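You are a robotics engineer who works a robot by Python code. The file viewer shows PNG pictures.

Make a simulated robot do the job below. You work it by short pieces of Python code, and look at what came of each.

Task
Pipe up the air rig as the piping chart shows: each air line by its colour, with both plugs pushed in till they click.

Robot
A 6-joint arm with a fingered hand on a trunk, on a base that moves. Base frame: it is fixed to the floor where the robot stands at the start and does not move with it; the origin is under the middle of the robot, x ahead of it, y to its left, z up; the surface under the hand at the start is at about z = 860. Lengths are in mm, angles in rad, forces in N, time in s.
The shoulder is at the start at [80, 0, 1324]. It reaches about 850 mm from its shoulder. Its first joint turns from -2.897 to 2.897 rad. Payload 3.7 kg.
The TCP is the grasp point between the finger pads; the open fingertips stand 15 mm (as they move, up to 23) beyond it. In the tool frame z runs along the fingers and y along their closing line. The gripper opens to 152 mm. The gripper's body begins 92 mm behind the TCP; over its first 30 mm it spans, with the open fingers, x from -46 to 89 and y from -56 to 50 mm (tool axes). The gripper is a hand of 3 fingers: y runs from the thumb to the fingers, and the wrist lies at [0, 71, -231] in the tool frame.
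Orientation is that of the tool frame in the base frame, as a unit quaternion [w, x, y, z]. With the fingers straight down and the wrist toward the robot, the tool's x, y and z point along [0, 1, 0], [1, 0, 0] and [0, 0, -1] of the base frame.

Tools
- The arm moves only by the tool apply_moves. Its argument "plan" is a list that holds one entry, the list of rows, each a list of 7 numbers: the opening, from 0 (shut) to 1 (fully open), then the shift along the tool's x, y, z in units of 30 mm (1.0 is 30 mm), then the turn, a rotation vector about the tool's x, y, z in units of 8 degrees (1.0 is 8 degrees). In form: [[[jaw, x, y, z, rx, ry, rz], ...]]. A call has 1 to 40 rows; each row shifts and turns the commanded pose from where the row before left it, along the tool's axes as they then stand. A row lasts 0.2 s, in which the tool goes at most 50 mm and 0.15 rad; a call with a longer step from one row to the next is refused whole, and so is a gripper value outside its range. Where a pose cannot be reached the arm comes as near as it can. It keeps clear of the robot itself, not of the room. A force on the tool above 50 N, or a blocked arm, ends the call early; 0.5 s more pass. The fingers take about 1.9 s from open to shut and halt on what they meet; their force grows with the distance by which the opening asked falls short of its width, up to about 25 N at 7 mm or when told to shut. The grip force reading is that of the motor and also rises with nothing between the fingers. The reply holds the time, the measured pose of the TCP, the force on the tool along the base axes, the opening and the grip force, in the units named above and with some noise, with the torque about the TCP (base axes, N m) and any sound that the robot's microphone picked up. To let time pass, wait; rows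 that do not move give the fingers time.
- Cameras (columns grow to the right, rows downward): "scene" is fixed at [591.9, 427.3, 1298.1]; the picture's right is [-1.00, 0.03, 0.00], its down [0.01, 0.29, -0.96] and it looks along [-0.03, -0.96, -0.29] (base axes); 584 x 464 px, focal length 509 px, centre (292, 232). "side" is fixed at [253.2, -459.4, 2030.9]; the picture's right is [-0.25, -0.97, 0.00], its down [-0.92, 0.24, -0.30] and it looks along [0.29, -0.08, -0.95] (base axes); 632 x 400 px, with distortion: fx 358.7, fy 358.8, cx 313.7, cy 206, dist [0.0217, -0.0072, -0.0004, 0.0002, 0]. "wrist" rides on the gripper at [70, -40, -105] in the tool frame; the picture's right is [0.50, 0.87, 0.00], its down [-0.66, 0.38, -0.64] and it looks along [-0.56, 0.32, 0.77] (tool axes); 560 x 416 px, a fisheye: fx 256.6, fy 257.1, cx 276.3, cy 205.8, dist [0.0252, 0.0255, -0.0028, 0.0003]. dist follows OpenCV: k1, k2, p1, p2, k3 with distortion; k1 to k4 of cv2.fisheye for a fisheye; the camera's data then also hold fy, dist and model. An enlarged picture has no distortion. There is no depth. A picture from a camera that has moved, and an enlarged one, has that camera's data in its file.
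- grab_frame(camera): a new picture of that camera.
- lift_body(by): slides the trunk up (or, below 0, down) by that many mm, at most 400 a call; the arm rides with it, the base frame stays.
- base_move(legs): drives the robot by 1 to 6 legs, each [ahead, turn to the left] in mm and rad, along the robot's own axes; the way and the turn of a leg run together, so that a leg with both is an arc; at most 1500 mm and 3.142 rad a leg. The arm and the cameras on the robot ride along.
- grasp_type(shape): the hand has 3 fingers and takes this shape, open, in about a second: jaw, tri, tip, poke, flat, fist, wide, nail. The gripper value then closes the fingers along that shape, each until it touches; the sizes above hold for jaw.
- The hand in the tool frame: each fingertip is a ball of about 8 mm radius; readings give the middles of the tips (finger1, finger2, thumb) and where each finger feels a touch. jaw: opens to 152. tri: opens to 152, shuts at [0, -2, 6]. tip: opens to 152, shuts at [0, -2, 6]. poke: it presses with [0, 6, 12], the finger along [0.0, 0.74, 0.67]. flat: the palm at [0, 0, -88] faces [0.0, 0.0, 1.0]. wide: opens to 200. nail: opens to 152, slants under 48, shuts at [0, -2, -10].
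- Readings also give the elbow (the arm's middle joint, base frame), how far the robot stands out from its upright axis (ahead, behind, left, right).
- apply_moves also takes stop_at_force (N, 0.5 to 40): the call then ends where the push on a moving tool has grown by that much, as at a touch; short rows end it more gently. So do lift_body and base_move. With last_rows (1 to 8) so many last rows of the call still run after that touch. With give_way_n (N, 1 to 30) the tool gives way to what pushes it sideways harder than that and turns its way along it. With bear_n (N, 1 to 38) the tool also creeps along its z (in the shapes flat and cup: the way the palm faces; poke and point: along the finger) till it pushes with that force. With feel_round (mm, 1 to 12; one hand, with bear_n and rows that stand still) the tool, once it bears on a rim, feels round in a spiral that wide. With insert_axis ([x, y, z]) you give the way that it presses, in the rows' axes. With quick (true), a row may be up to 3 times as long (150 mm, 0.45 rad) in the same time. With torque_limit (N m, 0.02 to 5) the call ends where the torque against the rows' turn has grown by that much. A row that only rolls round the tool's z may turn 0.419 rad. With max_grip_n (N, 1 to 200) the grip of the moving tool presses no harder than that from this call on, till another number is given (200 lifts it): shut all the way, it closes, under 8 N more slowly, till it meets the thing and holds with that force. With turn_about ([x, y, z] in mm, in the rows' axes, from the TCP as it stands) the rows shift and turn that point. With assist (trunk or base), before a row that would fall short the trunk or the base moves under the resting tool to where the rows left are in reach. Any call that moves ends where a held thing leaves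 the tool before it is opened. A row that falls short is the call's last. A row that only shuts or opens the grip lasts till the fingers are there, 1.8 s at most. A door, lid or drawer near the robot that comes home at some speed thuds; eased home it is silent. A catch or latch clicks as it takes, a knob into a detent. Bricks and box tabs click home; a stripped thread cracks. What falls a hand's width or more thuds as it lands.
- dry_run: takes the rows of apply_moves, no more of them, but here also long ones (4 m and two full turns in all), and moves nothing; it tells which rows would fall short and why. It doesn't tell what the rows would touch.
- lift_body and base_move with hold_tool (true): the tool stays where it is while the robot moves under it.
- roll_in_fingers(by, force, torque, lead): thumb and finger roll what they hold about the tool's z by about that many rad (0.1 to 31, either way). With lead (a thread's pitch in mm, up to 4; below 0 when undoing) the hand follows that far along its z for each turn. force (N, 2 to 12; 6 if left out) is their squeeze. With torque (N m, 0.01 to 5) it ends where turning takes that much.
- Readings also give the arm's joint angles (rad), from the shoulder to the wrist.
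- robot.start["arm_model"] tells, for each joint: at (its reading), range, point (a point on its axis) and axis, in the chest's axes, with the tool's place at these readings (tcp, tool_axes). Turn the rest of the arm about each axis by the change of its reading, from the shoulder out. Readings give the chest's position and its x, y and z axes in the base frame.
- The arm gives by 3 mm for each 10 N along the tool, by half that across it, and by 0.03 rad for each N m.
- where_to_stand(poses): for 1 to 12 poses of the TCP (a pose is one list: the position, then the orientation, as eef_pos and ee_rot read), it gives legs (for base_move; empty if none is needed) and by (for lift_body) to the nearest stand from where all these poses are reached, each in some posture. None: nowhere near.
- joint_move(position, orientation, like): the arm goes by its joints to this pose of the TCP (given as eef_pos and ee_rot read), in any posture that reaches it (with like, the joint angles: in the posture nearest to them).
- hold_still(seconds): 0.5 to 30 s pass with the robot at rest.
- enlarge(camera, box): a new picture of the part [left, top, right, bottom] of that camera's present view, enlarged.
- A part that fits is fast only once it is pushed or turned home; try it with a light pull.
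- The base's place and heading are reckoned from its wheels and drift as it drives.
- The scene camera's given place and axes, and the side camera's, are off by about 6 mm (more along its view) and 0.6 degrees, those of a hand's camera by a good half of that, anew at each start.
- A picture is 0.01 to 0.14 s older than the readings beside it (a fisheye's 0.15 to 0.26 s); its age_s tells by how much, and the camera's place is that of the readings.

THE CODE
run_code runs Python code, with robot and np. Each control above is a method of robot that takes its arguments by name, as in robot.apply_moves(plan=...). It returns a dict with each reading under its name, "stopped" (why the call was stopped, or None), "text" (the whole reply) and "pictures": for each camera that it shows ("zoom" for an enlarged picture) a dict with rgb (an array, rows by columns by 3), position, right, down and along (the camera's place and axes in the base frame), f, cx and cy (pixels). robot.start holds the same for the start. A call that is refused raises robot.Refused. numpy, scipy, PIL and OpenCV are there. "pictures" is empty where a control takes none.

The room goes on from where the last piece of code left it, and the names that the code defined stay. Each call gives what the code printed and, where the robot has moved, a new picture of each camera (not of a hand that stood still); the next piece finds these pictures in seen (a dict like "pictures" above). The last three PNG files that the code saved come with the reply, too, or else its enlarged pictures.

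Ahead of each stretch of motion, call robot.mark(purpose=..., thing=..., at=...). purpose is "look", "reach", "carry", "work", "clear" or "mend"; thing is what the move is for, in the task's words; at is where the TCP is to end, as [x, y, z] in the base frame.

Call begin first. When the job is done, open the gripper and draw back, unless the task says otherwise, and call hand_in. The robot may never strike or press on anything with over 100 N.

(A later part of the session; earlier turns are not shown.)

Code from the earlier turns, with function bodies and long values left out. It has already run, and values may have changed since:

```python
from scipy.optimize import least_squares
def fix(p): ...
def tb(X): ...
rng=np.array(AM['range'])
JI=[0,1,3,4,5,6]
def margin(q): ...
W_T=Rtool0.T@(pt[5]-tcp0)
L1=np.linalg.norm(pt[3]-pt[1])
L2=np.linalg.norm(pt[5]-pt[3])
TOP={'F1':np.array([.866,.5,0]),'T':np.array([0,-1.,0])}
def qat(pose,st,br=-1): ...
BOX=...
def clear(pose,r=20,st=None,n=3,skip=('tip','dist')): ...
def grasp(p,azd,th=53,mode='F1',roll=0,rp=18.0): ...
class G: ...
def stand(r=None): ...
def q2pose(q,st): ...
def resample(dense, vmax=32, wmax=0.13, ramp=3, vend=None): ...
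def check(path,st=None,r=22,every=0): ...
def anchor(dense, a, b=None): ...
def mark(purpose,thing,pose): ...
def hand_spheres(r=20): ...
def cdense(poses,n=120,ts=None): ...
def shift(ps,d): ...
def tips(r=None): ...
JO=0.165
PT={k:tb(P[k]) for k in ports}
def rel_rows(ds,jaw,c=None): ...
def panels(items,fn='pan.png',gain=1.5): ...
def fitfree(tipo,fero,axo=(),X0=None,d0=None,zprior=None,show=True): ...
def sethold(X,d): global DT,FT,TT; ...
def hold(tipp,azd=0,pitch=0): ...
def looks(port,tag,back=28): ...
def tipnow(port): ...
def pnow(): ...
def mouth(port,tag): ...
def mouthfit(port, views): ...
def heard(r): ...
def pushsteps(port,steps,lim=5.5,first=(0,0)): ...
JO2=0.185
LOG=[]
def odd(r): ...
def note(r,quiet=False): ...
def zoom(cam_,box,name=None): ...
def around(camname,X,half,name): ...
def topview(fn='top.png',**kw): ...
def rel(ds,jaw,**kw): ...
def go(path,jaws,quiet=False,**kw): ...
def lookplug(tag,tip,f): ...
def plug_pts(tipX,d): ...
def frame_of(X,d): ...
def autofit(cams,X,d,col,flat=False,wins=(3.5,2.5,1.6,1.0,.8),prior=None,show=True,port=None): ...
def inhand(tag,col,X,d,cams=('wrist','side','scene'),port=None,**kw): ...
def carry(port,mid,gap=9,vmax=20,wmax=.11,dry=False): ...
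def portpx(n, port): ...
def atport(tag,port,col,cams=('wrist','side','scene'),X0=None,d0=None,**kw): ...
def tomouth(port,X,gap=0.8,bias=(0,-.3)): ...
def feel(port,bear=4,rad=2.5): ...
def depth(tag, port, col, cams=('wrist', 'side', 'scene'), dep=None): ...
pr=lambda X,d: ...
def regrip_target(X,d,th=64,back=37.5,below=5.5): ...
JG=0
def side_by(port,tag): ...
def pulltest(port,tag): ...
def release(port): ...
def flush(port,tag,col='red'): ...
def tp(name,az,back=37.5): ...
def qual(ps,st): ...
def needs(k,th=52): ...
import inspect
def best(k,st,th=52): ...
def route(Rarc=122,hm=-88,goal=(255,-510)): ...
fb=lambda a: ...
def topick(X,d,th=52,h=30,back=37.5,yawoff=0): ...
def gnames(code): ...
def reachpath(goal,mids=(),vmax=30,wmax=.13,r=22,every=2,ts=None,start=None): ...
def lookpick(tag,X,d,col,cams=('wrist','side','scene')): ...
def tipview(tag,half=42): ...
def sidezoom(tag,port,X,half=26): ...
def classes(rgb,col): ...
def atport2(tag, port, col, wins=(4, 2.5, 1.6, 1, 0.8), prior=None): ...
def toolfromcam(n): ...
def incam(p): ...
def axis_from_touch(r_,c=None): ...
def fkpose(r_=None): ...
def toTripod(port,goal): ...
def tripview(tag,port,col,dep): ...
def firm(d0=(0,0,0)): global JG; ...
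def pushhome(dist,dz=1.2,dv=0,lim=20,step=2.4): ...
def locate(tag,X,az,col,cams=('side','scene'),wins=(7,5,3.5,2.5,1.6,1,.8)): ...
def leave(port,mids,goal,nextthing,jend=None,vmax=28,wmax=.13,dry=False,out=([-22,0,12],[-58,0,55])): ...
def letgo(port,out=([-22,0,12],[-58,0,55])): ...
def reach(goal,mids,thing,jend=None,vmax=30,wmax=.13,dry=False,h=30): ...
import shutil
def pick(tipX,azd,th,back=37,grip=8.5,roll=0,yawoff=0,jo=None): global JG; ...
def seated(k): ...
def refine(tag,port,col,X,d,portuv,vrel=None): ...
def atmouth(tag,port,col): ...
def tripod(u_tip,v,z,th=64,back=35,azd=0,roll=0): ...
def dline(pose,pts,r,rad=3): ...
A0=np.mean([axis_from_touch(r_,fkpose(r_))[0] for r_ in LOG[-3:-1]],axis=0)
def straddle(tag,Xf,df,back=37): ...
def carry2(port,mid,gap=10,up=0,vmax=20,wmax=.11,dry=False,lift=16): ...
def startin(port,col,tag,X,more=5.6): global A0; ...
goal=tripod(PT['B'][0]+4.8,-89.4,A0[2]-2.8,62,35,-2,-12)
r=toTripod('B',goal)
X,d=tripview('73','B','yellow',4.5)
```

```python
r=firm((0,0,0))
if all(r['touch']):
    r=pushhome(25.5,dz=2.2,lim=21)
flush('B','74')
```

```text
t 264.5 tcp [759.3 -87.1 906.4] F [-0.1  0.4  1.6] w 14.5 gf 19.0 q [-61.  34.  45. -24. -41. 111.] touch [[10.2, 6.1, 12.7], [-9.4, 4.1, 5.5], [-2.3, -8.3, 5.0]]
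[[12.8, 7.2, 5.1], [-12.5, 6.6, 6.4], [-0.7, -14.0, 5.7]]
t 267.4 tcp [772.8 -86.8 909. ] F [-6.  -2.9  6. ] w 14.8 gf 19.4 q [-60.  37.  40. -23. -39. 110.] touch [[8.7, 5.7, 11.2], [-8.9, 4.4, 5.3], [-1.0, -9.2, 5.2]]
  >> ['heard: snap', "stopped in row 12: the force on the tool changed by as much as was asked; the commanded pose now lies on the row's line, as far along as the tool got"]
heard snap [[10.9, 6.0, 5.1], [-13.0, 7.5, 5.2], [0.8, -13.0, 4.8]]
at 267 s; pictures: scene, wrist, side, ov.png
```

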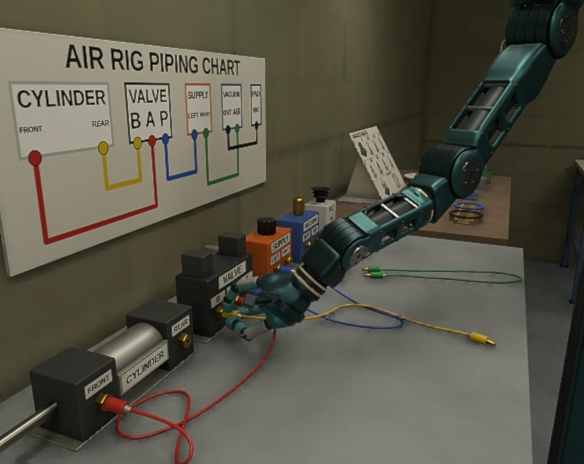

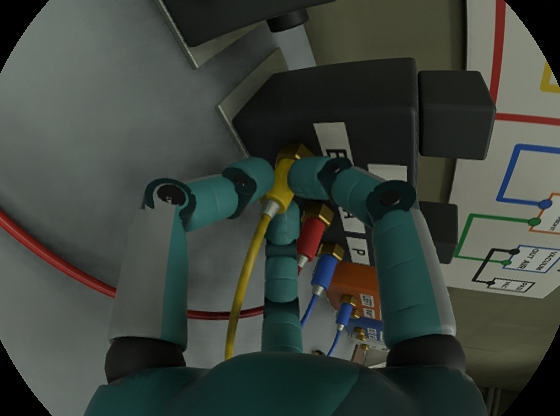

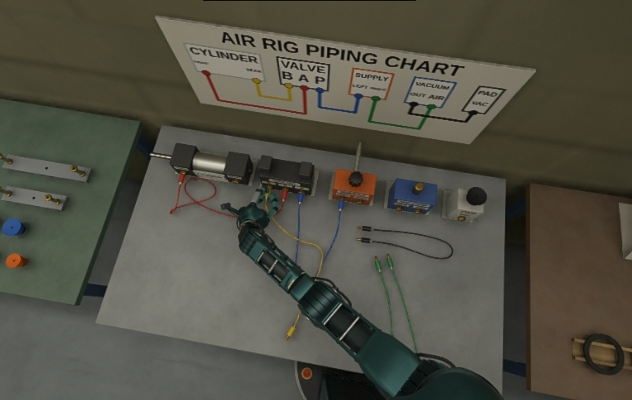

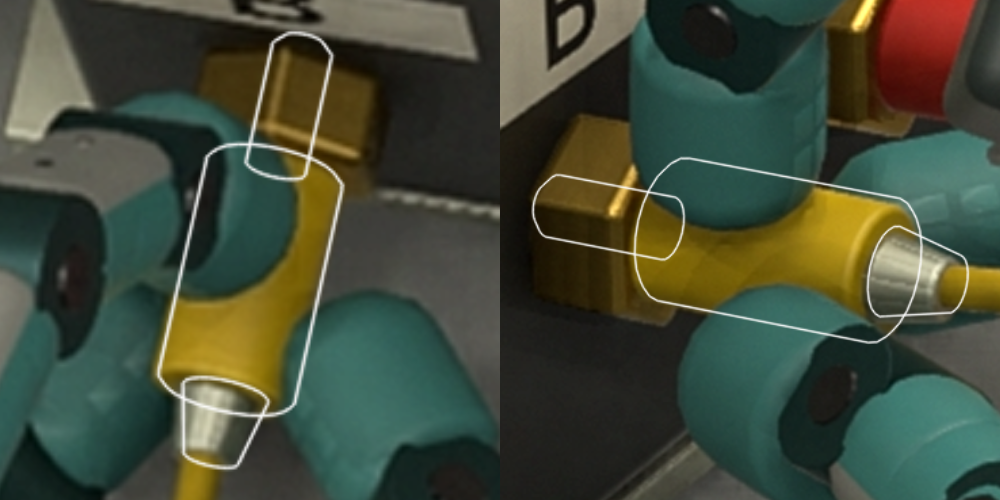

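```python
def pulltest(port,tag):
    F=tb(G.last.get('mean force',G.last['force']));back=(-F[0]+8)*.62;dv,dz=F[1]*.3,F[2]*.3
    r=rel([[-back*.45,dv/2,dz/2],[-back*.85,dv,dz]]+[[-back,dv,dz]]*3,0);Fp=tb(r['mean force'])[0];print('pull',round(Fp,1));return Fp
Fp=pulltest('B','75')
letgo('B');flush('B','75');shutil.copy('ov.png','fl.png');seated('B')
topview(u0=250)
r_=robot.grab_frame(camera='side');p_=fix(r_['pictures']['side'])
```

```text
t 268.4 tcp [771.6 -85.6 910.3] F [ 7.1 -0.6  1.2] w 14.4 gf 19.2 q [-60.  36.  43. -23. -41. 109.] touch [[8.4, 4.6, 11.2], [-9.0, 3.8, 4.4], [-1.0, -9.1, 5.5]]
pull 7.1
t 270.2 tcp [714.7 -87.5 964. ] F [-0.  -0.4  0.5] w 28.6 gf 0.1 q [-66.  27.  71. -21. -61. 107.] touch None
at 270 s; pictures: scene, wrist, side, ov.png, fl.png, top.png
```

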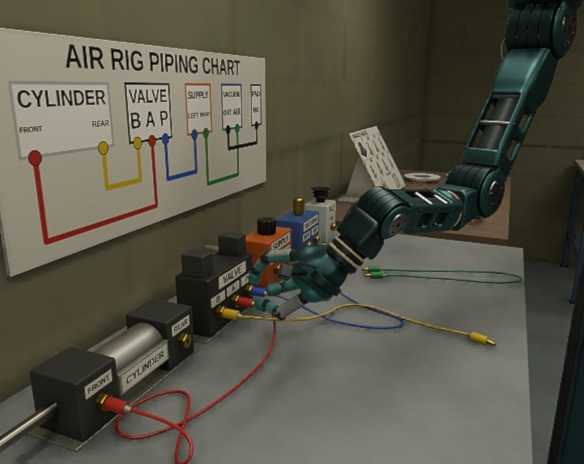

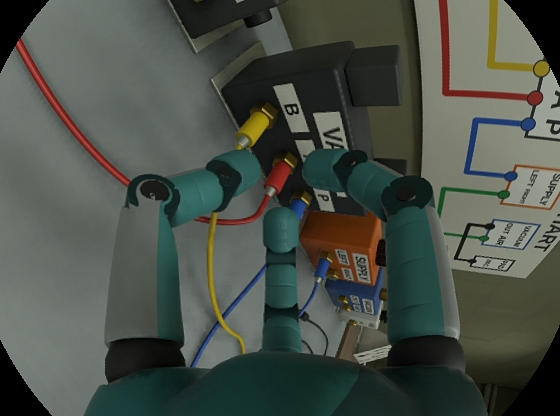

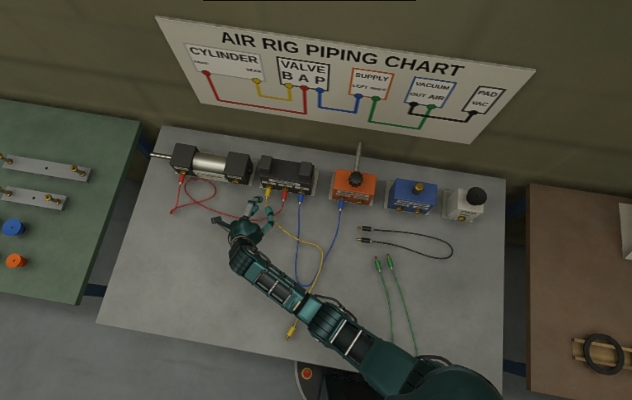

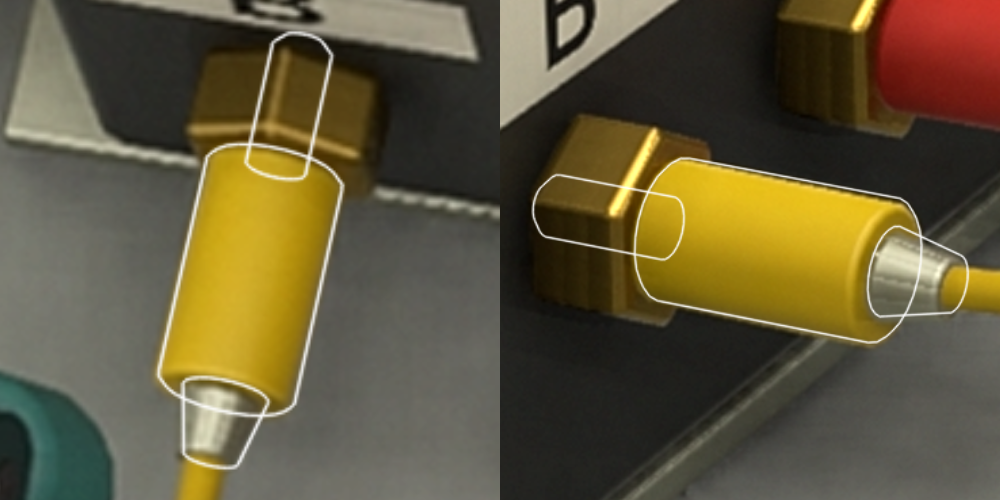

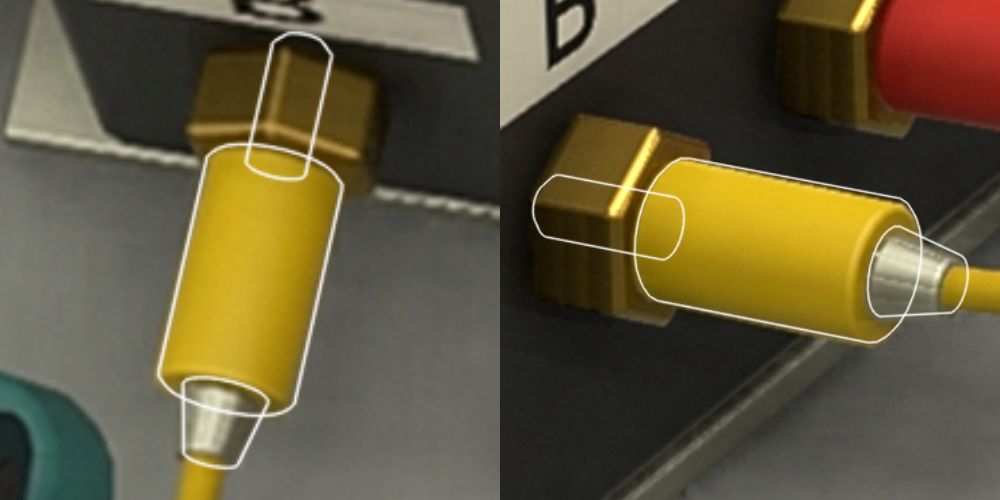

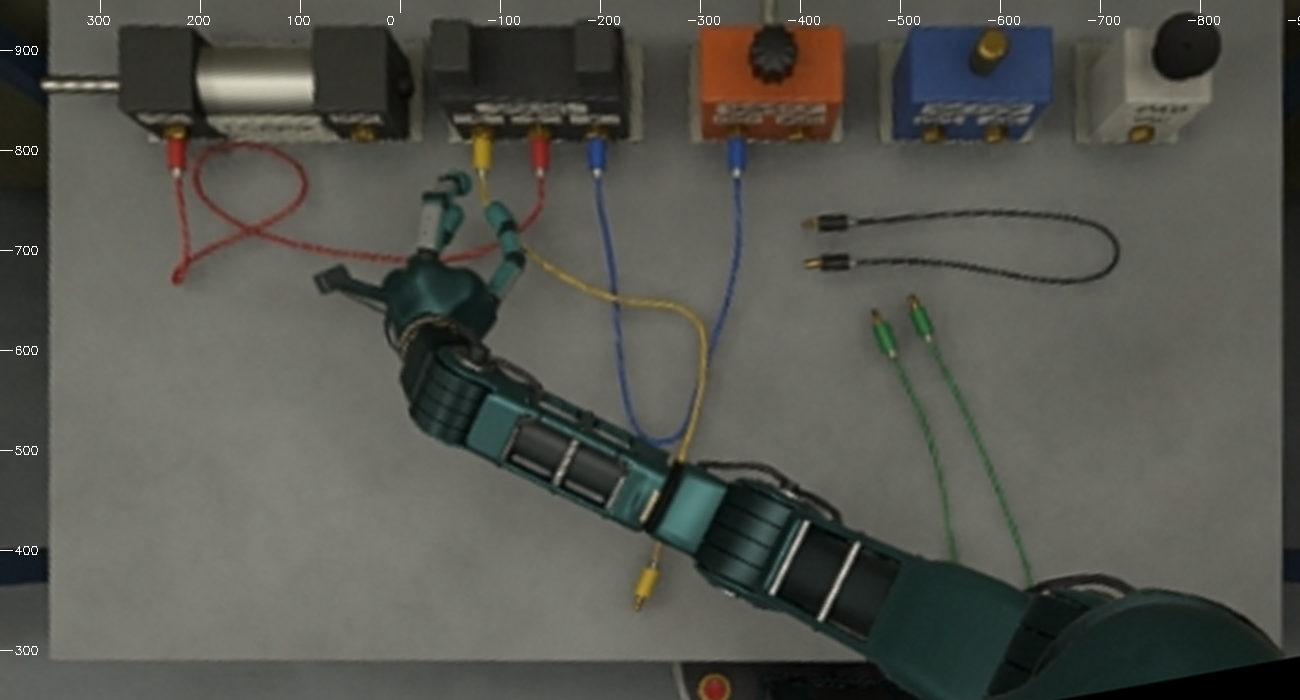

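```python
Xy2,dy2=locate('76',[339,-237,867.5],160,'yellow');azy=np.degrees(np.arctan2(dy2[1],dy2[0]));piny=np.r_[(Xy2-37*dy2)[:2],869.3]
print(TOP,W_T,stand())
st=stand()
def mg(p,st):
    out=[]
    for br in (-1,1):
        q=qat(p,st,br);out.append((-999,None) if q is None else (round(np.degrees(margin(q))),np.degrees(q[JI]).round(0).astype(int).tolist()))
    return max(out,key=lambda x:x[0])
for mode in TOP:
    for th in (35,45,52):
        g=grasp(piny,azy,th,mode,rp=16);res_=max([(mg(g,st[:3]+(z,)),z) for z in range(1200,1481,20)],key=lambda x:x[0][0])
        gp=grasp([760,PT['REAR'][1],906],0,th,mode,rp=16);r2=max([(mg(gp,st[:3]+(z,)),z) for z in range(1200,1481,20)],key=lambda x:x[0][0])
        print(mode,th,'pick',res_,clear(g,r=20,n=1),'| REAR',r2,clear(gp,r=16,n=2))
```

```text
fit tip [ 339.6 -237.   867. ]  yaw,pitch [158.6   0. ] n [('sd_76', 86), ('sc_76', 99)] med 0.14
{'F1': array([0.9, 0.5, 0. ]), 'T': array([ 0., -1.,  0.])} [   0.1   70.7 -230.5] (np.float64(249.21778945084503), np.float64(-513.6810401266392), np.float64(-1.8084556101585134), np.float64(1402.3))
F1 35 pick ((-5, [-63, 6, 79, 7, -120, -47]), 1480) [(11.1, 'table', 'thdj')] | REAR ((42, [-57, 64, 44, 10, -73, 105]), 1200) [(7.4, 'hexREAR', 'f1tip'), (17.5, 'capR', 'f1dj')]
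F1 45 pick ((-3, [-56, 8, 72, 11, -118, -56]), 1480) [(7.3, 'table', 'thdj')] | REAR ((48, [-60, 55, 50, 2, -65, 104]), 1240) [(10.7, 'hexREAR', 'f1tip'), (24.0, 'capR', 'f1tip')]
F1 52 pick ((-1, [-53, 11, 64, 14, -116, -63]), 1480) [(4.5, 'table', 'thdj')] | REAR ((52, [-62, 51, 54, -5, -61, 105]), 1240) [(13.4, 'hexREAR', 'f1tip'), (26.2, 'capR', 'f1tip')]
T 35 pick ((6, [-44, 4, 68, 66, -109, 64]), 1480) [(11.1, 'table', 'f1dj')] | REAR ((-999, None), 1200) [(7.4, 'hexREAR', 'thtip'), (17.5, 'capR', 'thdj')]
T 45 pick ((1, [-40, 10, 50, 69, -114, 55]), 1480) [(7.3, 'table', 'f1dj')] | REAR ((-999, None), 1200) [(10.7, 'hexREAR', 'thtip'), (24.0, 'capR', 'thtip')]
T 52 pick ((0, [-38, 19, 27, 68, -115, 42]), 1480) [(4.5, 'table', 'f1dj')] | REAR ((-999, None), 1200) [(13.4, 'hexREAR', 'thtip'), (26.2, 'capR', 'thtip')]
at 270 s; pictures: ov.png
```

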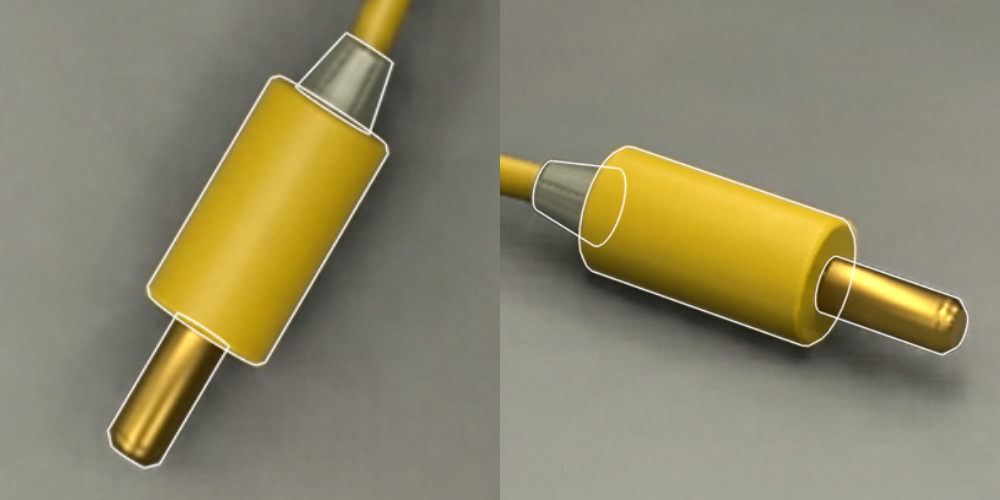

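```python
def J(p,st):
    q=qat(p,st);return None if q is None else np.degrees(q[JI]).round(0).astype(int).tolist()
sH=st[:3]+(1479,)
for th in (52,55,57):
    for yo in (0,-6,-12,-18):
        print(th,yo,[ (ro,J(grasp(piny,azy+yo,th,rp=16,roll=ro),sH)[4]) for ro in (-6,0,6)],J(grasp(piny,azy+yo,th,rp=16),sH),'lift16',J(grasp(piny+[0,0,16],azy+yo,th,rp=16),sH)[4])
for du,dh in ((-30,0),(-60,0),(-90,0),(-120,0),(0,-12),(-40,-12),(-40,-25)):
    s_=(st[0]+du,st[1],st[2]+dh,1479);print(du,dh,J(grasp(piny,azy,53,rp=16),s_),J(grasp(piny+[0,0,25],azy,53,rp=16),s_),[(z,J(tripod(827,PT['REAR'][1],904.5,62),s_[:3]+(z,))) for z in (1220,1260,1300)])
```

```text
52 0 [(-6, -114), (0, -116), (6, -118)] [-53, 11, 64, 14, -116, -62] lift16 -121
52 -6 [(-6, -113), (0, -116), (6, -118)] [-51, 8, 68, 17, -116, -58] lift16 -120
52 -12 [(-6, -113), (0, -116), (6, -118)] [-49, 5, 72, 20, -116, -53] lift16 -120
52 -18 [(-6, -111), (0, -115), (6, -118)] [-47, 2, 75, 23, -115, -48] lift16 -118
55 0 [(-6, -113), (0, -115), (6, -117)] [-51, 12, 61, 15, -115, -65] lift16 -120
55 -6 [(-6, -113), (0, -115), (6, -117)] [-49, 9, 65, 18, -115, -61] lift16 -119
55 -12 [(-6, -112), (0, -115), (6, -117)] [-47, 6, 69, 21, -115, -56] lift16 -119
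55 -18 [(-6, -111), (0, -114), (6, -117)] [-46, 3, 73, 24, -114, -52] lift16 -118
57 0 [(-6, -113), (0, -115), (6, -116)] [-50, 13, 58, 16, -115, -67] lift16 -119
57 -6 [(-6, -112), (0, -115), (6, -116)] [-48, 10, 62, 19, -115, -63] lift16 -119
57 -12 [(-6, -112), (0, -114), (6, -117)] [-46, 7, 66, 22, -114, -58] lift16 -118
57 -18 [(-6, -110), (0, -114), (6, -116)] [-45, 4, 70, 25, -114, -54] lift16 -117
-30 0 [-48, 15, 57, 11, -115, -68] [-48, 13, 66, 12, -122, -66] [(1220, [-60, 55, 41, -12, -47, 103]), (1260, [-60, 58, 26, -15, -36, 107]), (1300, None)]
-60 0 [-45, 20, 49, 9, -113, -71] [-45, 18, 59, 9, -120, -70] [(1220, None), (1260, None), (1300, None)]
-90 0 [-42, 27, 38, 6, -108, -75] [-42, 23, 51, 7, -117, -74] [(1220, None), (1260, None), (1300, None)]
-120 0 None [-40, 29, 39, 5, -113, -77] [(1220, None), (1260, None), (1300, None)]
0 -12 [-66, 14, 59, 15, -115, -62] [-66, 12, 68, 16, -121, -60] [(1220, [-75, 55, 40, -15, -48, 107]), (1260, [-75, 58, 26, -19, -36, 112]), (1300, None)]
-40 -12 [-61, 20, 50, 11, -112, -68] [-61, 17, 60, 12, -120, -66] [(1220, None), (1260, None), (1300, None)]
-40 -25 [-75, 25, 42, 12, -109, -68] [-75, 21, 54, 13, -117, -66] [(1220, None), (1260, None), (1300, None)]
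at 270 s; pictures: none, as the robot has not moved
```

```python
g0=grasp(piny,azy,53,rp=16);g1=shift(g0,[0,0,18]);gR=[tripod(827,PT['REAR'][1],904.5,62),grasp([745,PT['REAR'][1],906],0,52,rp=16)]
print('      '+' '.join('%5d'%v for v in range(300,-801,-100)))
for u in (300,250,200,130,50,-50):
    row=[]
    for v in range(300,-801,-100):
        b=max((min(qual(g0,(u,v,0,z)),qual(g1,(u,v,0,z))),z) for z in range(1200,1481,10))
        row.append('%5d'%b[0])
    print('%5d '%u+' '.join(row))
for s_ in ((300,100,0),(300,0,0),(250,100,0),(250,200,0),(130,100,0)):
    b=max((min(qual(g0,s_+(z,)),qual(g1,s_+(z,))),z) for z in range(1200,1481,10));print(s_,b,J(g0,s_+(b[1],)),J(g1,s_+(b[1],)),[J(p,s_+(b[1],)) for p in gR])
```

```text
300   200   100     0  -100  -200  -300  -400  -500  -600  -700  -800
  300    -1    11     7     6    14     6    -6    -9    -5     3     2    -7
  250   -99     7    13    12    15     2    -7   -10    -6     4     0   -99
  200   -99     2    14    18    12     1    -7    -9    -5     2    -6   -99
  130   -99     2    13    21    13     2    -4    -5     2    -2   -14   -99
   50   -99   -99    11    13    12     8     6    -1    -7   -14   -99   -99
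  -50   -99   -99   -99     1     2    -1    -6   -11   -19   -99   -99   -99
(300, 100, 0) (np.float64(7.545662080106708), 1280) [65, 18, 97, -45, -104, 164] [65, 19, 100, -46, -106, 162] [[32, -3, 125, 50, -102, 29], [34, -1, 133, 51, -117, 40]]
(300, 0, 0) (np.float64(6.453673701604969), 1480) [56, 4, 73, -45, -82, -162] [56, 3, 78, -44, -85, -166] [[10, -10, 88, 50, -56, 10], [10, -14, 100, 42, -69, 24]]
(250, 100, 0) (np.float64(13.401466550706964), 1480) [58, 30, 31, -48, -70, -152] [58, 26, 43, -46, -75, -159] [[27, 4, 73, 52, -69, -3], [28, -1, 87, 44, -82, 11]]
(250, 200, 0) (np.float64(7.4226184207298465), 1200) [64, 41, 74, -46, -104, 165] [64, 42, 76, -46, -106, 162] [[41, 20, 115, 58, -115, 35], [43, 23, 120, 61, -129, 47]]
(130, 100, 0) (np.float64(13.77493227655673), 1390) [46, 40, 34, -43, -87, -154] [46, 38, 43, -43, -92, -158] [[20, 20, 70, 47, -72, 13], [20, 18, 82, 42, -86, 26]]
at 270 s; pictures: none, as the robot has not moved
```

```python
Xk2,dk2=locate('77',[684.8,-406,867.5],90,'black');Xk1,dk1=locate('77',[724.8,-404.4,867.5],90,'black')
azk=np.degrees(np.arctan2(dk1[1],dk1[0]));pink=np.r_[(Xk1-37*dk1)[:2],869.3]
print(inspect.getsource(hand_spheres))
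for th in (50,53):
    for yo in (0,-5,-10):
        g=grasp(pink,azk+yo,th,rp=16)
        print(th,yo,clear(g,r=20,st=st[:3]+(1440,),n=4)[1:])
        print('    ',[(z,J(g,st[:3]+(z,)),J(shift(g,[0,0,24]),st[:3]+(z,))[4]) for z in (1420,1440,1455)])
```

```text
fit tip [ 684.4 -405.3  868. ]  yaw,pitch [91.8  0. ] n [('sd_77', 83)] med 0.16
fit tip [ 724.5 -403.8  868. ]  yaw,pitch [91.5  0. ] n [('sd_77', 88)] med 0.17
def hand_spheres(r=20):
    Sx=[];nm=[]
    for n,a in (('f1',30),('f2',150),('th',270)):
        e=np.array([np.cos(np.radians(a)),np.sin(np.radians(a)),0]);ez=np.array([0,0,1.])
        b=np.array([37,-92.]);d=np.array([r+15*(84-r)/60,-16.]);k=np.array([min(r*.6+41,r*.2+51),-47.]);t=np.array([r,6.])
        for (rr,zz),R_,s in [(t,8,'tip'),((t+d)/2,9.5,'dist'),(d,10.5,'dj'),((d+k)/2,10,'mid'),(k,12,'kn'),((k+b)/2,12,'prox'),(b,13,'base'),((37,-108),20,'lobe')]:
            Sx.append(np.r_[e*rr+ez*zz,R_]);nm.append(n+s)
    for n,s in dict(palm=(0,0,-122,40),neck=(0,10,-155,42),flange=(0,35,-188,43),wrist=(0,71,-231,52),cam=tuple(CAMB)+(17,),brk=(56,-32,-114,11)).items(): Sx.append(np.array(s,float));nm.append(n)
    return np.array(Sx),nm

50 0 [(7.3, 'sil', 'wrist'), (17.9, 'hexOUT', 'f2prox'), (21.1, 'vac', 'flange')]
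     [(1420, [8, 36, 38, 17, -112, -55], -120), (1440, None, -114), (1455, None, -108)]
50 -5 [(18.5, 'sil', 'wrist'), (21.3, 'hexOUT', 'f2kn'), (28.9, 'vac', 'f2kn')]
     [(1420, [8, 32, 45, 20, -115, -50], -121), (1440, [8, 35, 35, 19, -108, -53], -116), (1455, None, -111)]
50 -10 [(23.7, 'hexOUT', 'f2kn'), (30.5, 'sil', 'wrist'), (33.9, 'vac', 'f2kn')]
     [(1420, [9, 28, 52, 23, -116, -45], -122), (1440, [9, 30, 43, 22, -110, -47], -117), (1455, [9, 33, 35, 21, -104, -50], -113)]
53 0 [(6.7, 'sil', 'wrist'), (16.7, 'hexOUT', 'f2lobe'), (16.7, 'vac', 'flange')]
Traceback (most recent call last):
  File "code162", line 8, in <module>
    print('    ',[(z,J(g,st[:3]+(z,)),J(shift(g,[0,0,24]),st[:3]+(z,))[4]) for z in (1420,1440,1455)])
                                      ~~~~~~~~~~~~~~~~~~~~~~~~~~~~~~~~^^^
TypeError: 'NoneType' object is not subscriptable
at 270 s; pictures: ov.png
```

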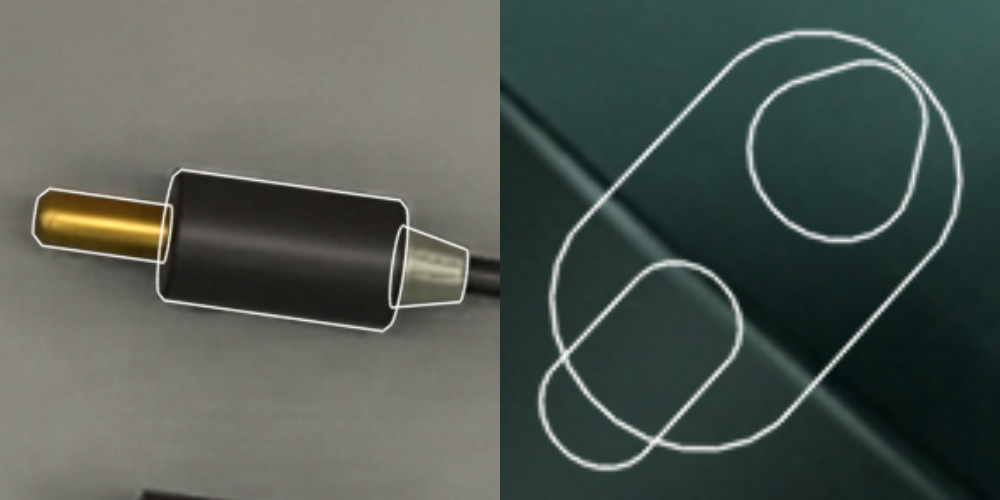

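```python
for th in (50,52):
    for yo in (-6,-9):
        g=grasp(pink,azk+yo,th,rp=16);print(th,yo,clear(g,r=20,st=st[:3]+(1440,),n=4)[1:])
        for z in (1440,1448,1456,1464): 
            s_=st[:3]+(z,);print('    ',z,J(shift(g,[0,0,-2]),s_),J(shift(g,[0,0,14]),s_),J(shift(g,[0,0,26]),s_),'rolled',J(grasp(pink+[0,0,26],azk+yo,th,rp=16,roll=-8),s_))
for z in (1440,1455,1478): print(z,[J(p,st[:3]+(z,)) for p in (grasp([745,PT['VAC'][1],906],-8,52,rp=16),tripod(827,PT['VAC'][1],904.5,63),grasp([745,PT['OUT'][1],906],-8,52,rp=16),tripod(827,PT['OUT'][1],904.5,63))])
print(np.degrees(qat(q2pose(np.radians([0,40,0,13,0,-60,0]),st),st)) , L1,L2)
```

```text
50 -6 [(20.8, 'sil', 'wrist'), (21.7, 'hexOUT', 'f2kn'), (29.9, 'vac', 'f2kn')]
     1440 [9, 34, 36, 20, -107, -52] [9, 31, 44, 20, -113, -50] [9, 30, 49, 21, -117, -48] rolled [9, 24, 62, 21, -115, -49]
     1448 [9, 36, 29, 19, -104, -53] [9, 33, 40, 20, -110, -51] [9, 31, 46, 21, -114, -49] rolled [9, 24, 60, 21, -113, -50]
     1456 None [9, 34, 36, 20, -107, -52] [9, 32, 42, 20, -112, -50] rolled [9, 24, 57, 21, -111, -51]
     1464 None [9, 36, 29, 19, -104, -53] [9, 33, 38, 20, -109, -51] rolled [9, 25, 54, 20, -109, -52]
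50 -9 [(23.1, 'hexOUT', 'f2kn'), (28.0, 'sil', 'wrist'), (32.8, 'vac', 'f2kn')]
     1440 [9, 31, 41, 21, -109, -49] [9, 29, 48, 22, -114, -47] [9, 28, 53, 23, -117, -45] rolled [9, 22, 65, 23, -115, -46]
     1448 [9, 33, 36, 21, -106, -50] [9, 30, 45, 22, -111, -48] [9, 29, 50, 22, -115, -46] rolled [9, 22, 63, 22, -114, -47]
     1456 [9, 35, 30, 21, -102, -51] [9, 31, 41, 21, -109, -49] [9, 30, 47, 22, -113, -47] rolled [9, 23, 60, 22, -112, -48]
     1464 None [9, 33, 36, 21, -106, -50] [9, 31, 43, 22, -110, -48] rolled [9, 23, 58, 22, -110, -49]
52 -6 [(21.3, 'sil', 'wrist'), (21.6, 'hexOUT', 'f2kn'), (29.9, 'vac', 'f2kn')]
     1440 [9, 36, 31, 20, -105, -54] [9, 32, 41, 21, -112, -52] [9, 31, 47, 22, -116, -50] rolled [10, 24, 60, 22, -115, -51]
     1448 [9, 39, 22, 20, -100, -56] [9, 34, 37, 21, -109, -53] [9, 32, 43, 21, -113, -51] rolled [10, 25, 58, 22, -113, -52]
     1456 None [9, 36, 31, 20, -105, -54] [9, 33, 39, 21, -110, -52] rolled [10, 25, 55, 22, -111, -53]
     1464 None [9, 39, 22, 20, -100, -56] [9, 35, 34, 21, -107, -54] rolled [10, 26, 52, 21, -108, -54]
52 -9 [(23.2, 'hexOUT', 'f2kn'), (28.9, 'sil', 'wrist'), (32.9, 'vac', 'f2kn')]
     1440 [10, 32, 37, 22, -107, -51] [10, 30, 46, 23, -113, -49] [10, 29, 51, 24, -116, -47] rolled [10, 22, 63, 24, -115, -48]
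     1448 [10, 34, 32, 22, -104, -52] [10, 31, 42, 23, -110, -50] [10, 30, 47, 23, -114, -48] rolled [10, 23, 61, 24, -113, -49]
     1456 [10, 37, 23, 22, -99, -54] [10, 32, 37, 22, -107, -51] [10, 30, 44, 23, -112, -49] rolled [10, 23, 58, 23, -111, -50]
     1464 None [10, 34, 32, 22, -104, -52] [10, 32, 40, 23, -109, -50] rolled [10, 24, 55, 23, -109, -51]
1440 [[43, 9, 83, 44, -93, 9], [44, 16, 64, 51, -85, -12], [9, -7, 103, 37, -72, 36], [13, -3, 89, 48, -65, 12]]
1455 [[43, 10, 80, 44, -90, 7], [44, 17, 59, 51, -82, -15], [9, -7, 99, 38, -70, 34], [13, -2, 85, 49, -63, 9]]
1478 [[43, 10, 73, 44, -86, 3], [44, 20, 49, 52, -78, -21], [9, -7, 94, 39, -66, 31], [13, -1, 78, 52, -60, 5]]
Traceback (most recent call last):
  File "code163", line 7, in <module>
    print(np.degrees(qat(q2pose(np.radians([0,40,0,13,0,-60,0]),st),st)) , L1,L2)
          ~~~~~~~~~~^^^^^^^^^^^^^^^^^^^^^^^^^^^^^^^^^^^^^^^^^^^^^^^^^^^^
TypeError: loop of ufunc does not support argument 0 of type NoneType which has no callable degrees method
at 270 s; pictures: none, as the robot has not moved
```

```python
s_=st[:3]+(1450,);c=shift(fkpose(),[0,0,48])
goal=topick(Xk1,dk1,th=50,h=20,back=36.5,yawoff=-8)
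midk=[grasp([655,-290,960],32,55),grasp([690,-420,912],68,51)]
pth=resample(cdense([c]+midk+[goal]),vmax=30,wmax=.13,ramp=2);check(pth,s_,r=20,every=1)
```

```text
rows 17 qmin [ -65.  -11.   45.  -19. -120.  -48.] qmax [ 10.  30. 114.  46. -62. 105.] max dq 13.6 margin -4.6 clear (22.6, 'hexOUT', 'f2kn') 16
   0 [ 708.7  -96.9 1010.7] [-65.  24.  76. -19. -62. 105.] (83.2, 'hoseB', 'thtip')
   1 [ 699.  -117.1 1007.7] [-64.  18.  85. -14. -63. 100.] (81.9, 'hoseB', 'thtip')
   2 [ 688.  -142.8 1003.5] [-62.  12.  94.  -8. -64.  94.] (81.6, 'hoseA', 'thtip')
   3 [ 678.1 -168.8  998.8] [-58.   5. 101.  -1. -64.  86.] (81.8, 'hoseA', 'thtip')
   4 [ 669.7 -195.2  993.5] [-53.  -0. 107.   7. -65.  77.] (80.8, 'hoseP', 'f2tip')
   5 [ 662.9 -222.   987.8] [-47.  -5. 112.  16. -66.  66.] (82.9, 'hoseP', 'thtip')
   6 [ 658.1 -249.1  981.4] [-39.  -9. 114.  26. -69.  54.] (86.9, 'hoseP', 'thtip')
   7 [ 655.5 -276.3  974.5] [-29. -11. 114.  36. -76.  40.] (80.0, 'hoseLEFT', 'f2dist')
   8 [ 655.7 -303.5  967. ] [-18. -11. 113.  43. -85.  27.] (64.6, 'hoseLEFT', 'f2tip')
   9 [ 659.  -330.4  959. ] [ -8.  -9. 109.  46. -95.  16.] (54.1, 'hoseLEFT', 'f2tip')
   10 [ 664.6 -356.7  950.5] [  -1.   -5.  104.   46. -105.    5.] (50.2, 'hoseLEFT', 'f2tip')
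   11 [ 672.1 -381.7  941.5] [   5.    0.   97.   43. -112.   -5.] (56.4, 'hoseLEFT', 'f2tip')
   12 [ 680.8 -403.2  932.2] [   8.    6.   89.   39. -117.  -15.] (57.4, 'table', 'f2dj')
   13 [ 690.6 -419.4  922.5] [   9.   12.   80.   34. -120.  -25.] (48.1, 'table', 'f2dj')
   14 [ 703.7 -431.3  912.3] [  10.   19.   67.   28. -119.  -36.] (38.0, 'table', 'f2dj')
   15 [ 717.6 -438.3  903.7] [   9.   26.   54.   24. -116.  -44.] (29.6, 'table', 'f2dj')
   16 [ 725.5 -439.7  899.3] [   9.   30.   45.   21. -112.  -48.] (22.6, 'hexOUT', 'f2kn')
at 270 s; pictures: none, as the robot has not moved
```

```python
from scipy.optimize import minimize
from scipy.special import comb
def optpath(a,b,st,r=20,want=30,marg=3.,nv=2,n=26,extra=None,w_tcp=1.,init=None):
    qa,qb=qat(a,st),qat(b,st);s=np.linspace(0,1,n);m=nv+1
    Bz=lambda s:np.array([comb(m,i)*s**i*(1-s)**(m-i) for i in range(m+1)]).T
    Sx,nm=hand_spheres(r);los=np.array([b_[0::2] for b_ in BOX.values()],float);his=np.array([b_[1::2] for b_ in BOX.values()],float)
    def clr(p):
        c=Sx[:,:3]@p[1].T+p[0];d=np.linalg.norm(np.maximum(np.maximum(los[None]-c[:,None],c[:,None]-his[None]),0),axis=2)-Sx[:,3:4];return d.min(0)
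    ca,cb=clr(a),clr(b)
    def ctrl(x):
        C=np.array([qa+(qb-qa)*i/m for i in range(m+1)]);C[1:-1][:,JI]+=x.reshape(nv,6);return C
    need=np.array([np.minimum(want,np.minimum(ca+t*want*7,cb+(1-t)*want*5)) for t in s])
    def res(x):
        Q=Bz(s)@ctrl(x);Ps=[q2pose(q,st) for q in Q];pp=np.array([p[0] for p in Ps]);out=[np.diff(pp,axis=0).ravel()/25*w_tcp,np.diff(Q[:,JI],axis=0).ravel()/.12]
        out.append(np.maximum(need-np.array([clr(p) for p in Ps]),0)[1:-1].ravel()/1.5)
        out.append(np.degrees(np.maximum(rng[5,0]+np.radians(marg)-Q[1:-1,5],0))*4);out.append(np.degrees(np.maximum(np.radians(28)-Q[1:-1,3],0)));out.append(np.degrees(np.maximum(np.radians(-23)-Q[1:-1,1],0)));out.append(np.degrees(np.maximum(Q[1:-1,5]+np.radians(18),0)))
        if extra: out.append(extra(Ps,s))
        return np.concatenate(out)
    sol=least_squares(res,np.zeros(nv*6) if init is None else init,x_scale=.1,max_nfev=60)
    return anchor([q2pose(q,st) for q in Bz(np.linspace(0,1,150))@ctrl(sol.x)],a,b)
dn=optpath(c,goal,s_,want=32)
pth=resample(dn,vmax=30,wmax=.13,ramp=2);check(pth,s_,r=20,every=1)
```

```text
rows 18 qmin [ -65.   14.   45.  -18. -112.  -48.] qmax [ 10.  30.  87.  43. -64. 104.] max dq 12.7 margin 2.5 clear (22.6, 'hexOUT', 'f2kn') 17
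   0 [ 717.2  -93.5 1012.2] [-65.  27.  72. -18. -64. 104.] (80.6, 'sol1', 'f1tip')
   1 [ 724.5 -107.8 1009.9] [-62.  27.  74. -13. -70.  97.] (72.0, 'sol1', 'f1tip')
   2 [ 733.6 -127.3 1003.5] [-58.  27.  77.  -6. -77.  88.] (62.5, 'sol1', 'f1tip')
   3 [ 741.9 -147.4  994.8] [-53.  26.  79.   0. -82.  78.] (50.5, 'valve', 'f1tip')
   4 [ 748.4 -167.8  985.5] [-48.  25.  81.   7. -87.  69.] (40.1, 'valve', 'f1tip')
   5 [ 752.8 -188.1  976.8] [-43.  23.  83.  13. -91.  59.] (33.8, 'valve', 'f1tip')
   6 [ 754.8 -208.3  969.6] [-37.  21.  85.  19. -95.  48.] (31.9, 'valve', 'f1tip')
   7 [ 754.6 -228.2  964.9] [-31.  19.  86.  25. -98.  38.] (33.4, 'valve', 'f1tip')
   8 [ 752.6 -248.4  962.6] [ -25.   18.   87.   30. -101.   27.] (37.0, 'valve', 'f1tip')
   9 [ 749.5 -269.3  962.7] [ -19.   16.   87.   35. -103.   16.] (36.7, 'supply', 'f2dj')
   10 [ 745.7 -292.   964. ] [ -12.   15.   87.   39. -106.    5.] (37.2, 'supply', 'f2dj')
   11 [ 741.7 -318.3  964.7] [  -6.   14.   85.   42. -108.   -8.] (34.3, 'plugLEFT', 'f2tip')
   12 [ 738.4 -347.7  960.6] [   1.   14.   80.   43. -109.  -21.] (32.0, 'plugLEFT', 'f2tip')
   13 [ 736.3 -375.1  949.2] [   6.   16.   74.   41. -110.  -31.] (33.3, 'hoseLEFT', 'thtip')
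   14 [ 734.3 -399.3  931.9] [   9.   19.   66.   37. -111.  -39.] (31.9, 'hexRIGHT', 'f2dist')
   15 [ 730.8 -420.9  912.9] [  10.   24.   56.   30. -112.  -45.] (32.5, 'hexOUT', 'f2kn')
   16 [ 727.4 -434.   902.7] [   9.   28.   48.   24. -112.  -47.] (25.1, 'hexOUT', 'f2kn')
   17 [ 725.5 -439.7  899.3] [   9.   30.   45.   21. -112.  -48.] (22.6, 'hexOUT', 'f2kn')
at 270 s; pictures: none, as the robot has not moved
```

```python
def runreach(dn,goal,thing,jend=None,h=30,vmax=30,wmax=.13,domark=True):
    path=resample(dn,vmax=vmax,wmax=wmax,ramp=2)+[goal]
    if not check(path,r=20): return None
    G.thing=thing
    if domark: mark('reach',thing+' plug',shift(goal,[0,0,-h]))
    nr=len(path);jw=[JO2]*nr if jend is None else [jend-.03]*(nr//2)+[jend]*(nr-nr//2)
    G.cmd=dn[0];r=go(path,jw);print('err',fkpose()[0]-goal[0]);return r
dn=optpath(c,goal,s_,want=48);pth=resample(dn,vmax=30,wmax=.13,ramp=2);check(pth,s_,r=20,every=2)
qs_=[qat(p,s_) for p in pth]
if min(np.degrees(margin(q)) for q in qs_)>1.8:
    G.thing='black air line';mark('reach','black air line plug',shift(goal,[0,0,-20]))
    r=note(robot.lift_body(by=1450-stand()[3]));print(stand())
    dn=optpath(fkpose(),goal,stand(),want=48)
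    r=runreach(dn,goal,'black air line',jend=JO,h=20,domark=False)
    o=lookpick('78',Xk1,dk1,'black');tipview('78');straddle('78',Xk1,dk1)
```

```text
rows 21 qmin [ -65.    6.   45.  -19. -112.  -50.] qmax [ 12.  30.  99.  47. -65. 107.] max dq 12.7 margin 2.5 clear (22.6, 'hexOUT', 'f2kn') 20
   0 [ 710.6  -94.7 1019.9] [-65.  27.  74. -19. -65. 107.] (88.3, 'sol1', 'f1tip')
   2 [ 713.9 -144.6 1023.5] [-59.  24.  86.  -8. -81.  96.] (88.5, 'sol1', 'f1tip')
   4 [ 725.1 -195.7 1005. ] [-49.  19.  94.   4. -91.  78.] (69.2, 'valve', 'f1tip')
   6 [ 729.  -234.6  985.1] [-39.  15.  98.  15. -97.  58.] (58.7, 'valve', 'f1tip')
   8 [ 724.4 -264.   971.3] [ -28.   11.   99.   26. -102.   38.] (63.9, 'hoseP', 'thtip')
   10 [ 714.8 -288.4  966.6] [ -18.    8.   99.   34. -105.   17.] (51.3, 'ferLEFT', 'f2dist')
   12 [ 705.1 -313.6  969.6] [  -7.    6.   96.   42. -108.   -4.] (48.0, 'hoseLEFT', 'f2tip')
   14 [ 700.1 -350.4  970.6] [   4.    7.   87.   47. -110.  -28.] (50.6, 'hoseLEFT', 'f2tip')
   16 [ 708.8 -398.1  941.7] [  12.   15.   70.   41. -111.  -48.] (51.2, 'hoseLEFT', 'thtip')
   18 [ 720.5 -427.5  908.8] [  11.   25.   53.   28. -112.  -50.] (29.8, 'table', 'thdj')
   20 [ 725.5 -439.7  899.3] [   9.   30.   45.   21. -112.  -48.] (22.6, 'hexOUT', 'f2kn')
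t 271.4 tcp [ 713.8  -86.2 1011.9] F [ 0.1 -0.6 -0.3] w 28.6 gf 0.1 q [-66.  27.  71. -21. -61. 107.] touch None
(np.float64(250.32929935011322), np.float64(-513.9350986707369), np.float64(-1.800757933003994), np.float64(1449.8))
rows 23 qmin [ -65.   12.   46.  -18. -113.  -48.] qmax [ 13.  30.  86.  55. -65. 104.] max dq 11.1 margin 2.2 clear (22.6, 'hexOUT', 'f2kn') 21
t 276.3 tcp [ 724.7 -440.2  899.1] F [-0.   0.5  0.4] w 24.3 gf 0.0 q [   9.   30.   47.   21. -113.  -48.] touch None
err [-0.6 -0.7  0.5]
fixed: fit tip [ 724.4 -403.9  868. ]  yaw,pitch [92.3  0. ] n [('sd_78', 63), ('sc_78', 10)] med 0.12
wrist: fit tip [ 726.6 -401.1  868. ]  yaw,pitch [92.2 -0. ] n [('w78_', 62)] med 0.13
[[ 726.  -422.1  911.4]
 [ 741.6 -444.6  886.8]
 [ 706.  -439.6  887. ]]
plug raised [447.1 377.5] tips [array([394.6, 365. ]), array([515.6, 388.6])] px/mm 3.7481933900951674
at 276 s; pictures: scene, wrist, side, ov.png, tips.png
```

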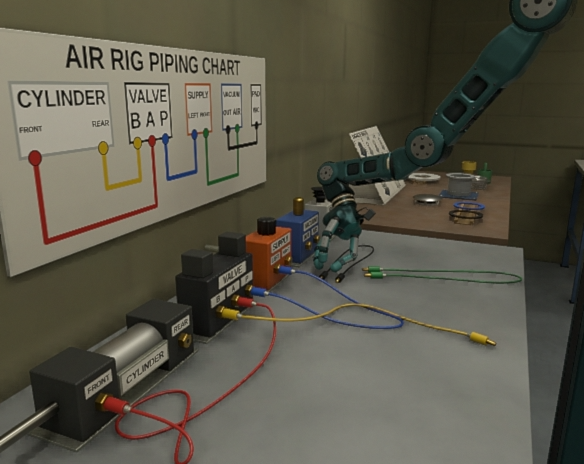

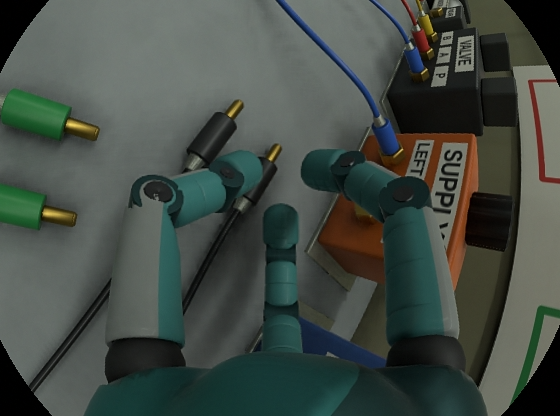

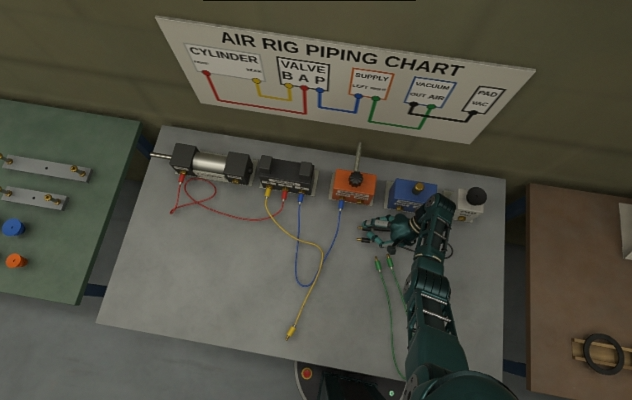

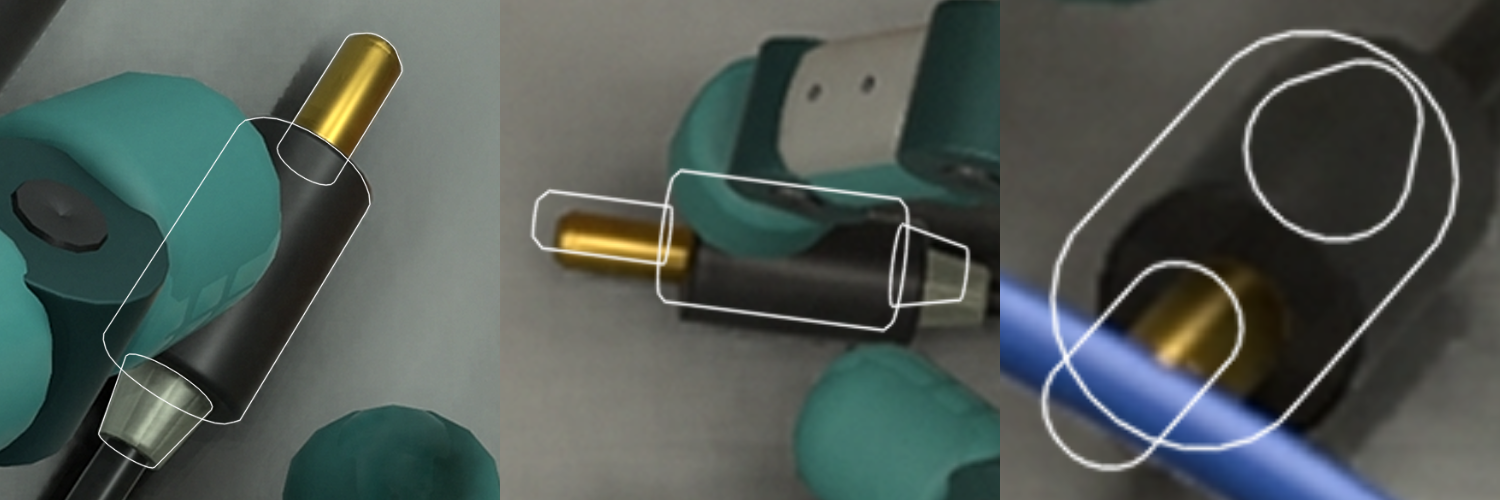

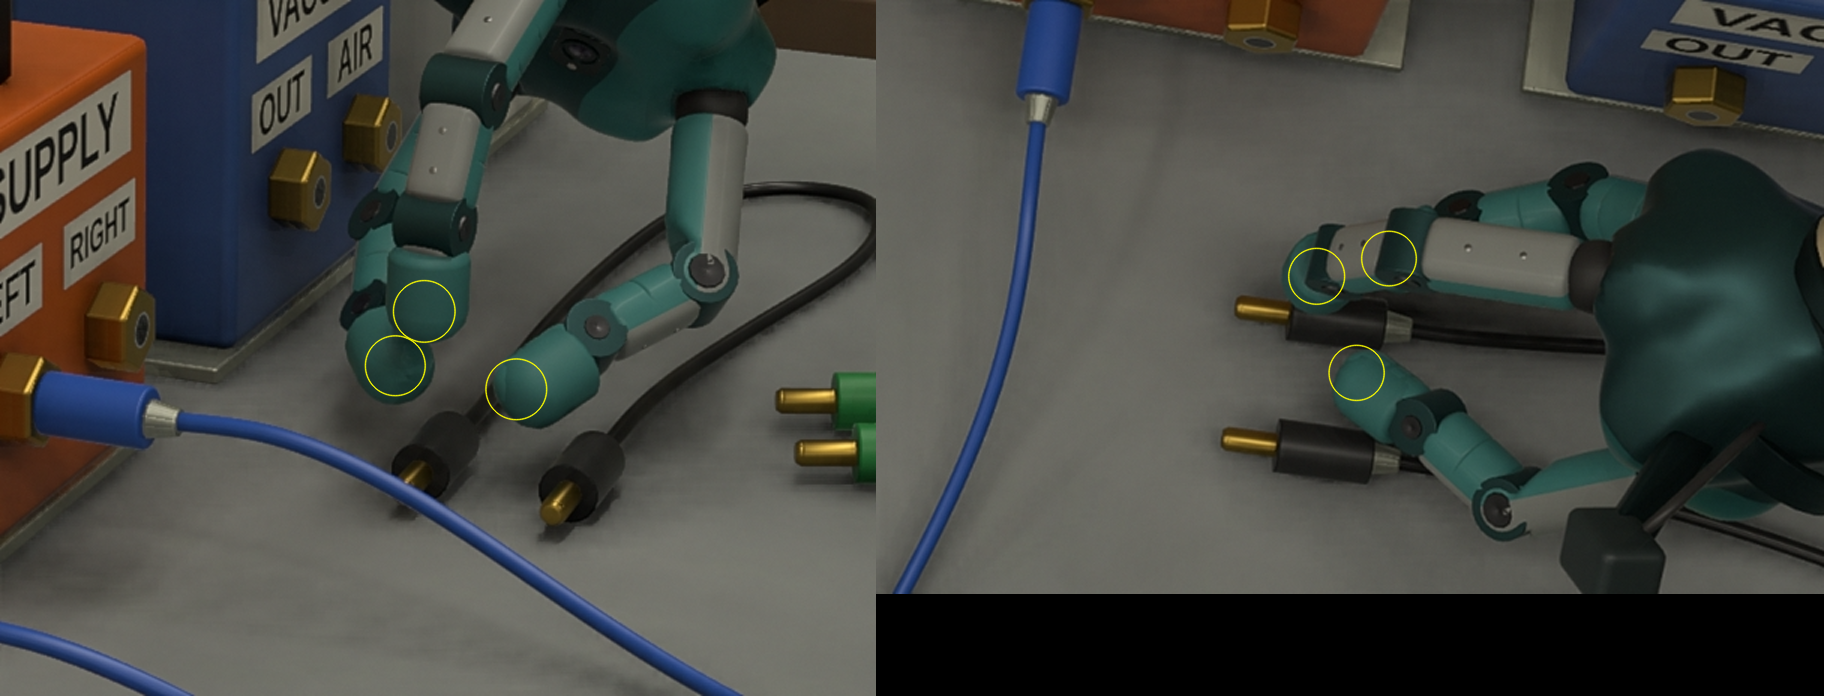

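```python
Xp=np.array([726.2,-401.6,868]);g=grasp(np.r_[(Xp-36*fb(92.2))[:2],867.5],92.2-8.5,50,rp=16);print(J(g,stand()),clear(g,r=20,st=stand(),n=3))
res_=pick(Xp,92.2,50,back=36,yawoff=-8.5)
if res_:
    pin,f=res_;X,d=inhand('79','black',Xp,f,cams=('wrist',),flat=True)
```

```text
[8, 35, 32, 21, -104, -51] [(3.5, 'table', 'thdj'), (21.4, 'sil', 'wrist'), (22.7, 'hexOUT', 'f2kn')]
  >> ["stopped in row 8: the force on the tool changed by as much as was asked; the commanded pose now lies on the row's line, as far along as the tool got"]
down [[729.3, -417.9, 894.1], [745.1, -440.3, 869.4], [711.5, -435.3, 870.5]] pin [ 727.6 -437.6  869.3] [None, None, [-5.1, -22.0, 16.4]] 23.6 0.1
t 279.7 tcp [ 729.7 -434.8  879.6] F [-0.6 -0.1  3.1] w 20.4 gf 6.0 q [   8.   35.   32.   20. -104.  -51.] touch [None, [-11.5, 1.9, 4.4], [-3.7, -12.1, 9.5]]
t 280.3 tcp [ 729.6 -435.1  879.6] F [-0.2  0.4  2.5] w 18.5 gf 8.9 q [   8.   35.   32.   20. -104.  -51.] touch [[3.5, 2.0, 10.6], [-11.5, 3.4, 5.2], [-2.4, -12.1, 7.0]]
[[6.5, 4.1, 1.1], [-13.8, 8.5, 5.7], [0.2, -15.9, 4.8]] [[730.5, -429.4, 884.8], [743.7, -437.2, 870.0], [715.6, -435.0, 870.6]]
fit tip [ 731.2 -399.8  868. ]  yaw,pitch [88.8  0. ] n [('w79_', 55)] med 0.22
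theta eff 49.6 pinch behind tip 36.3 pinch off axis [-0.8  0.   2.3]
at 280 s; pictures: scene, wrist, side, ov.png
```

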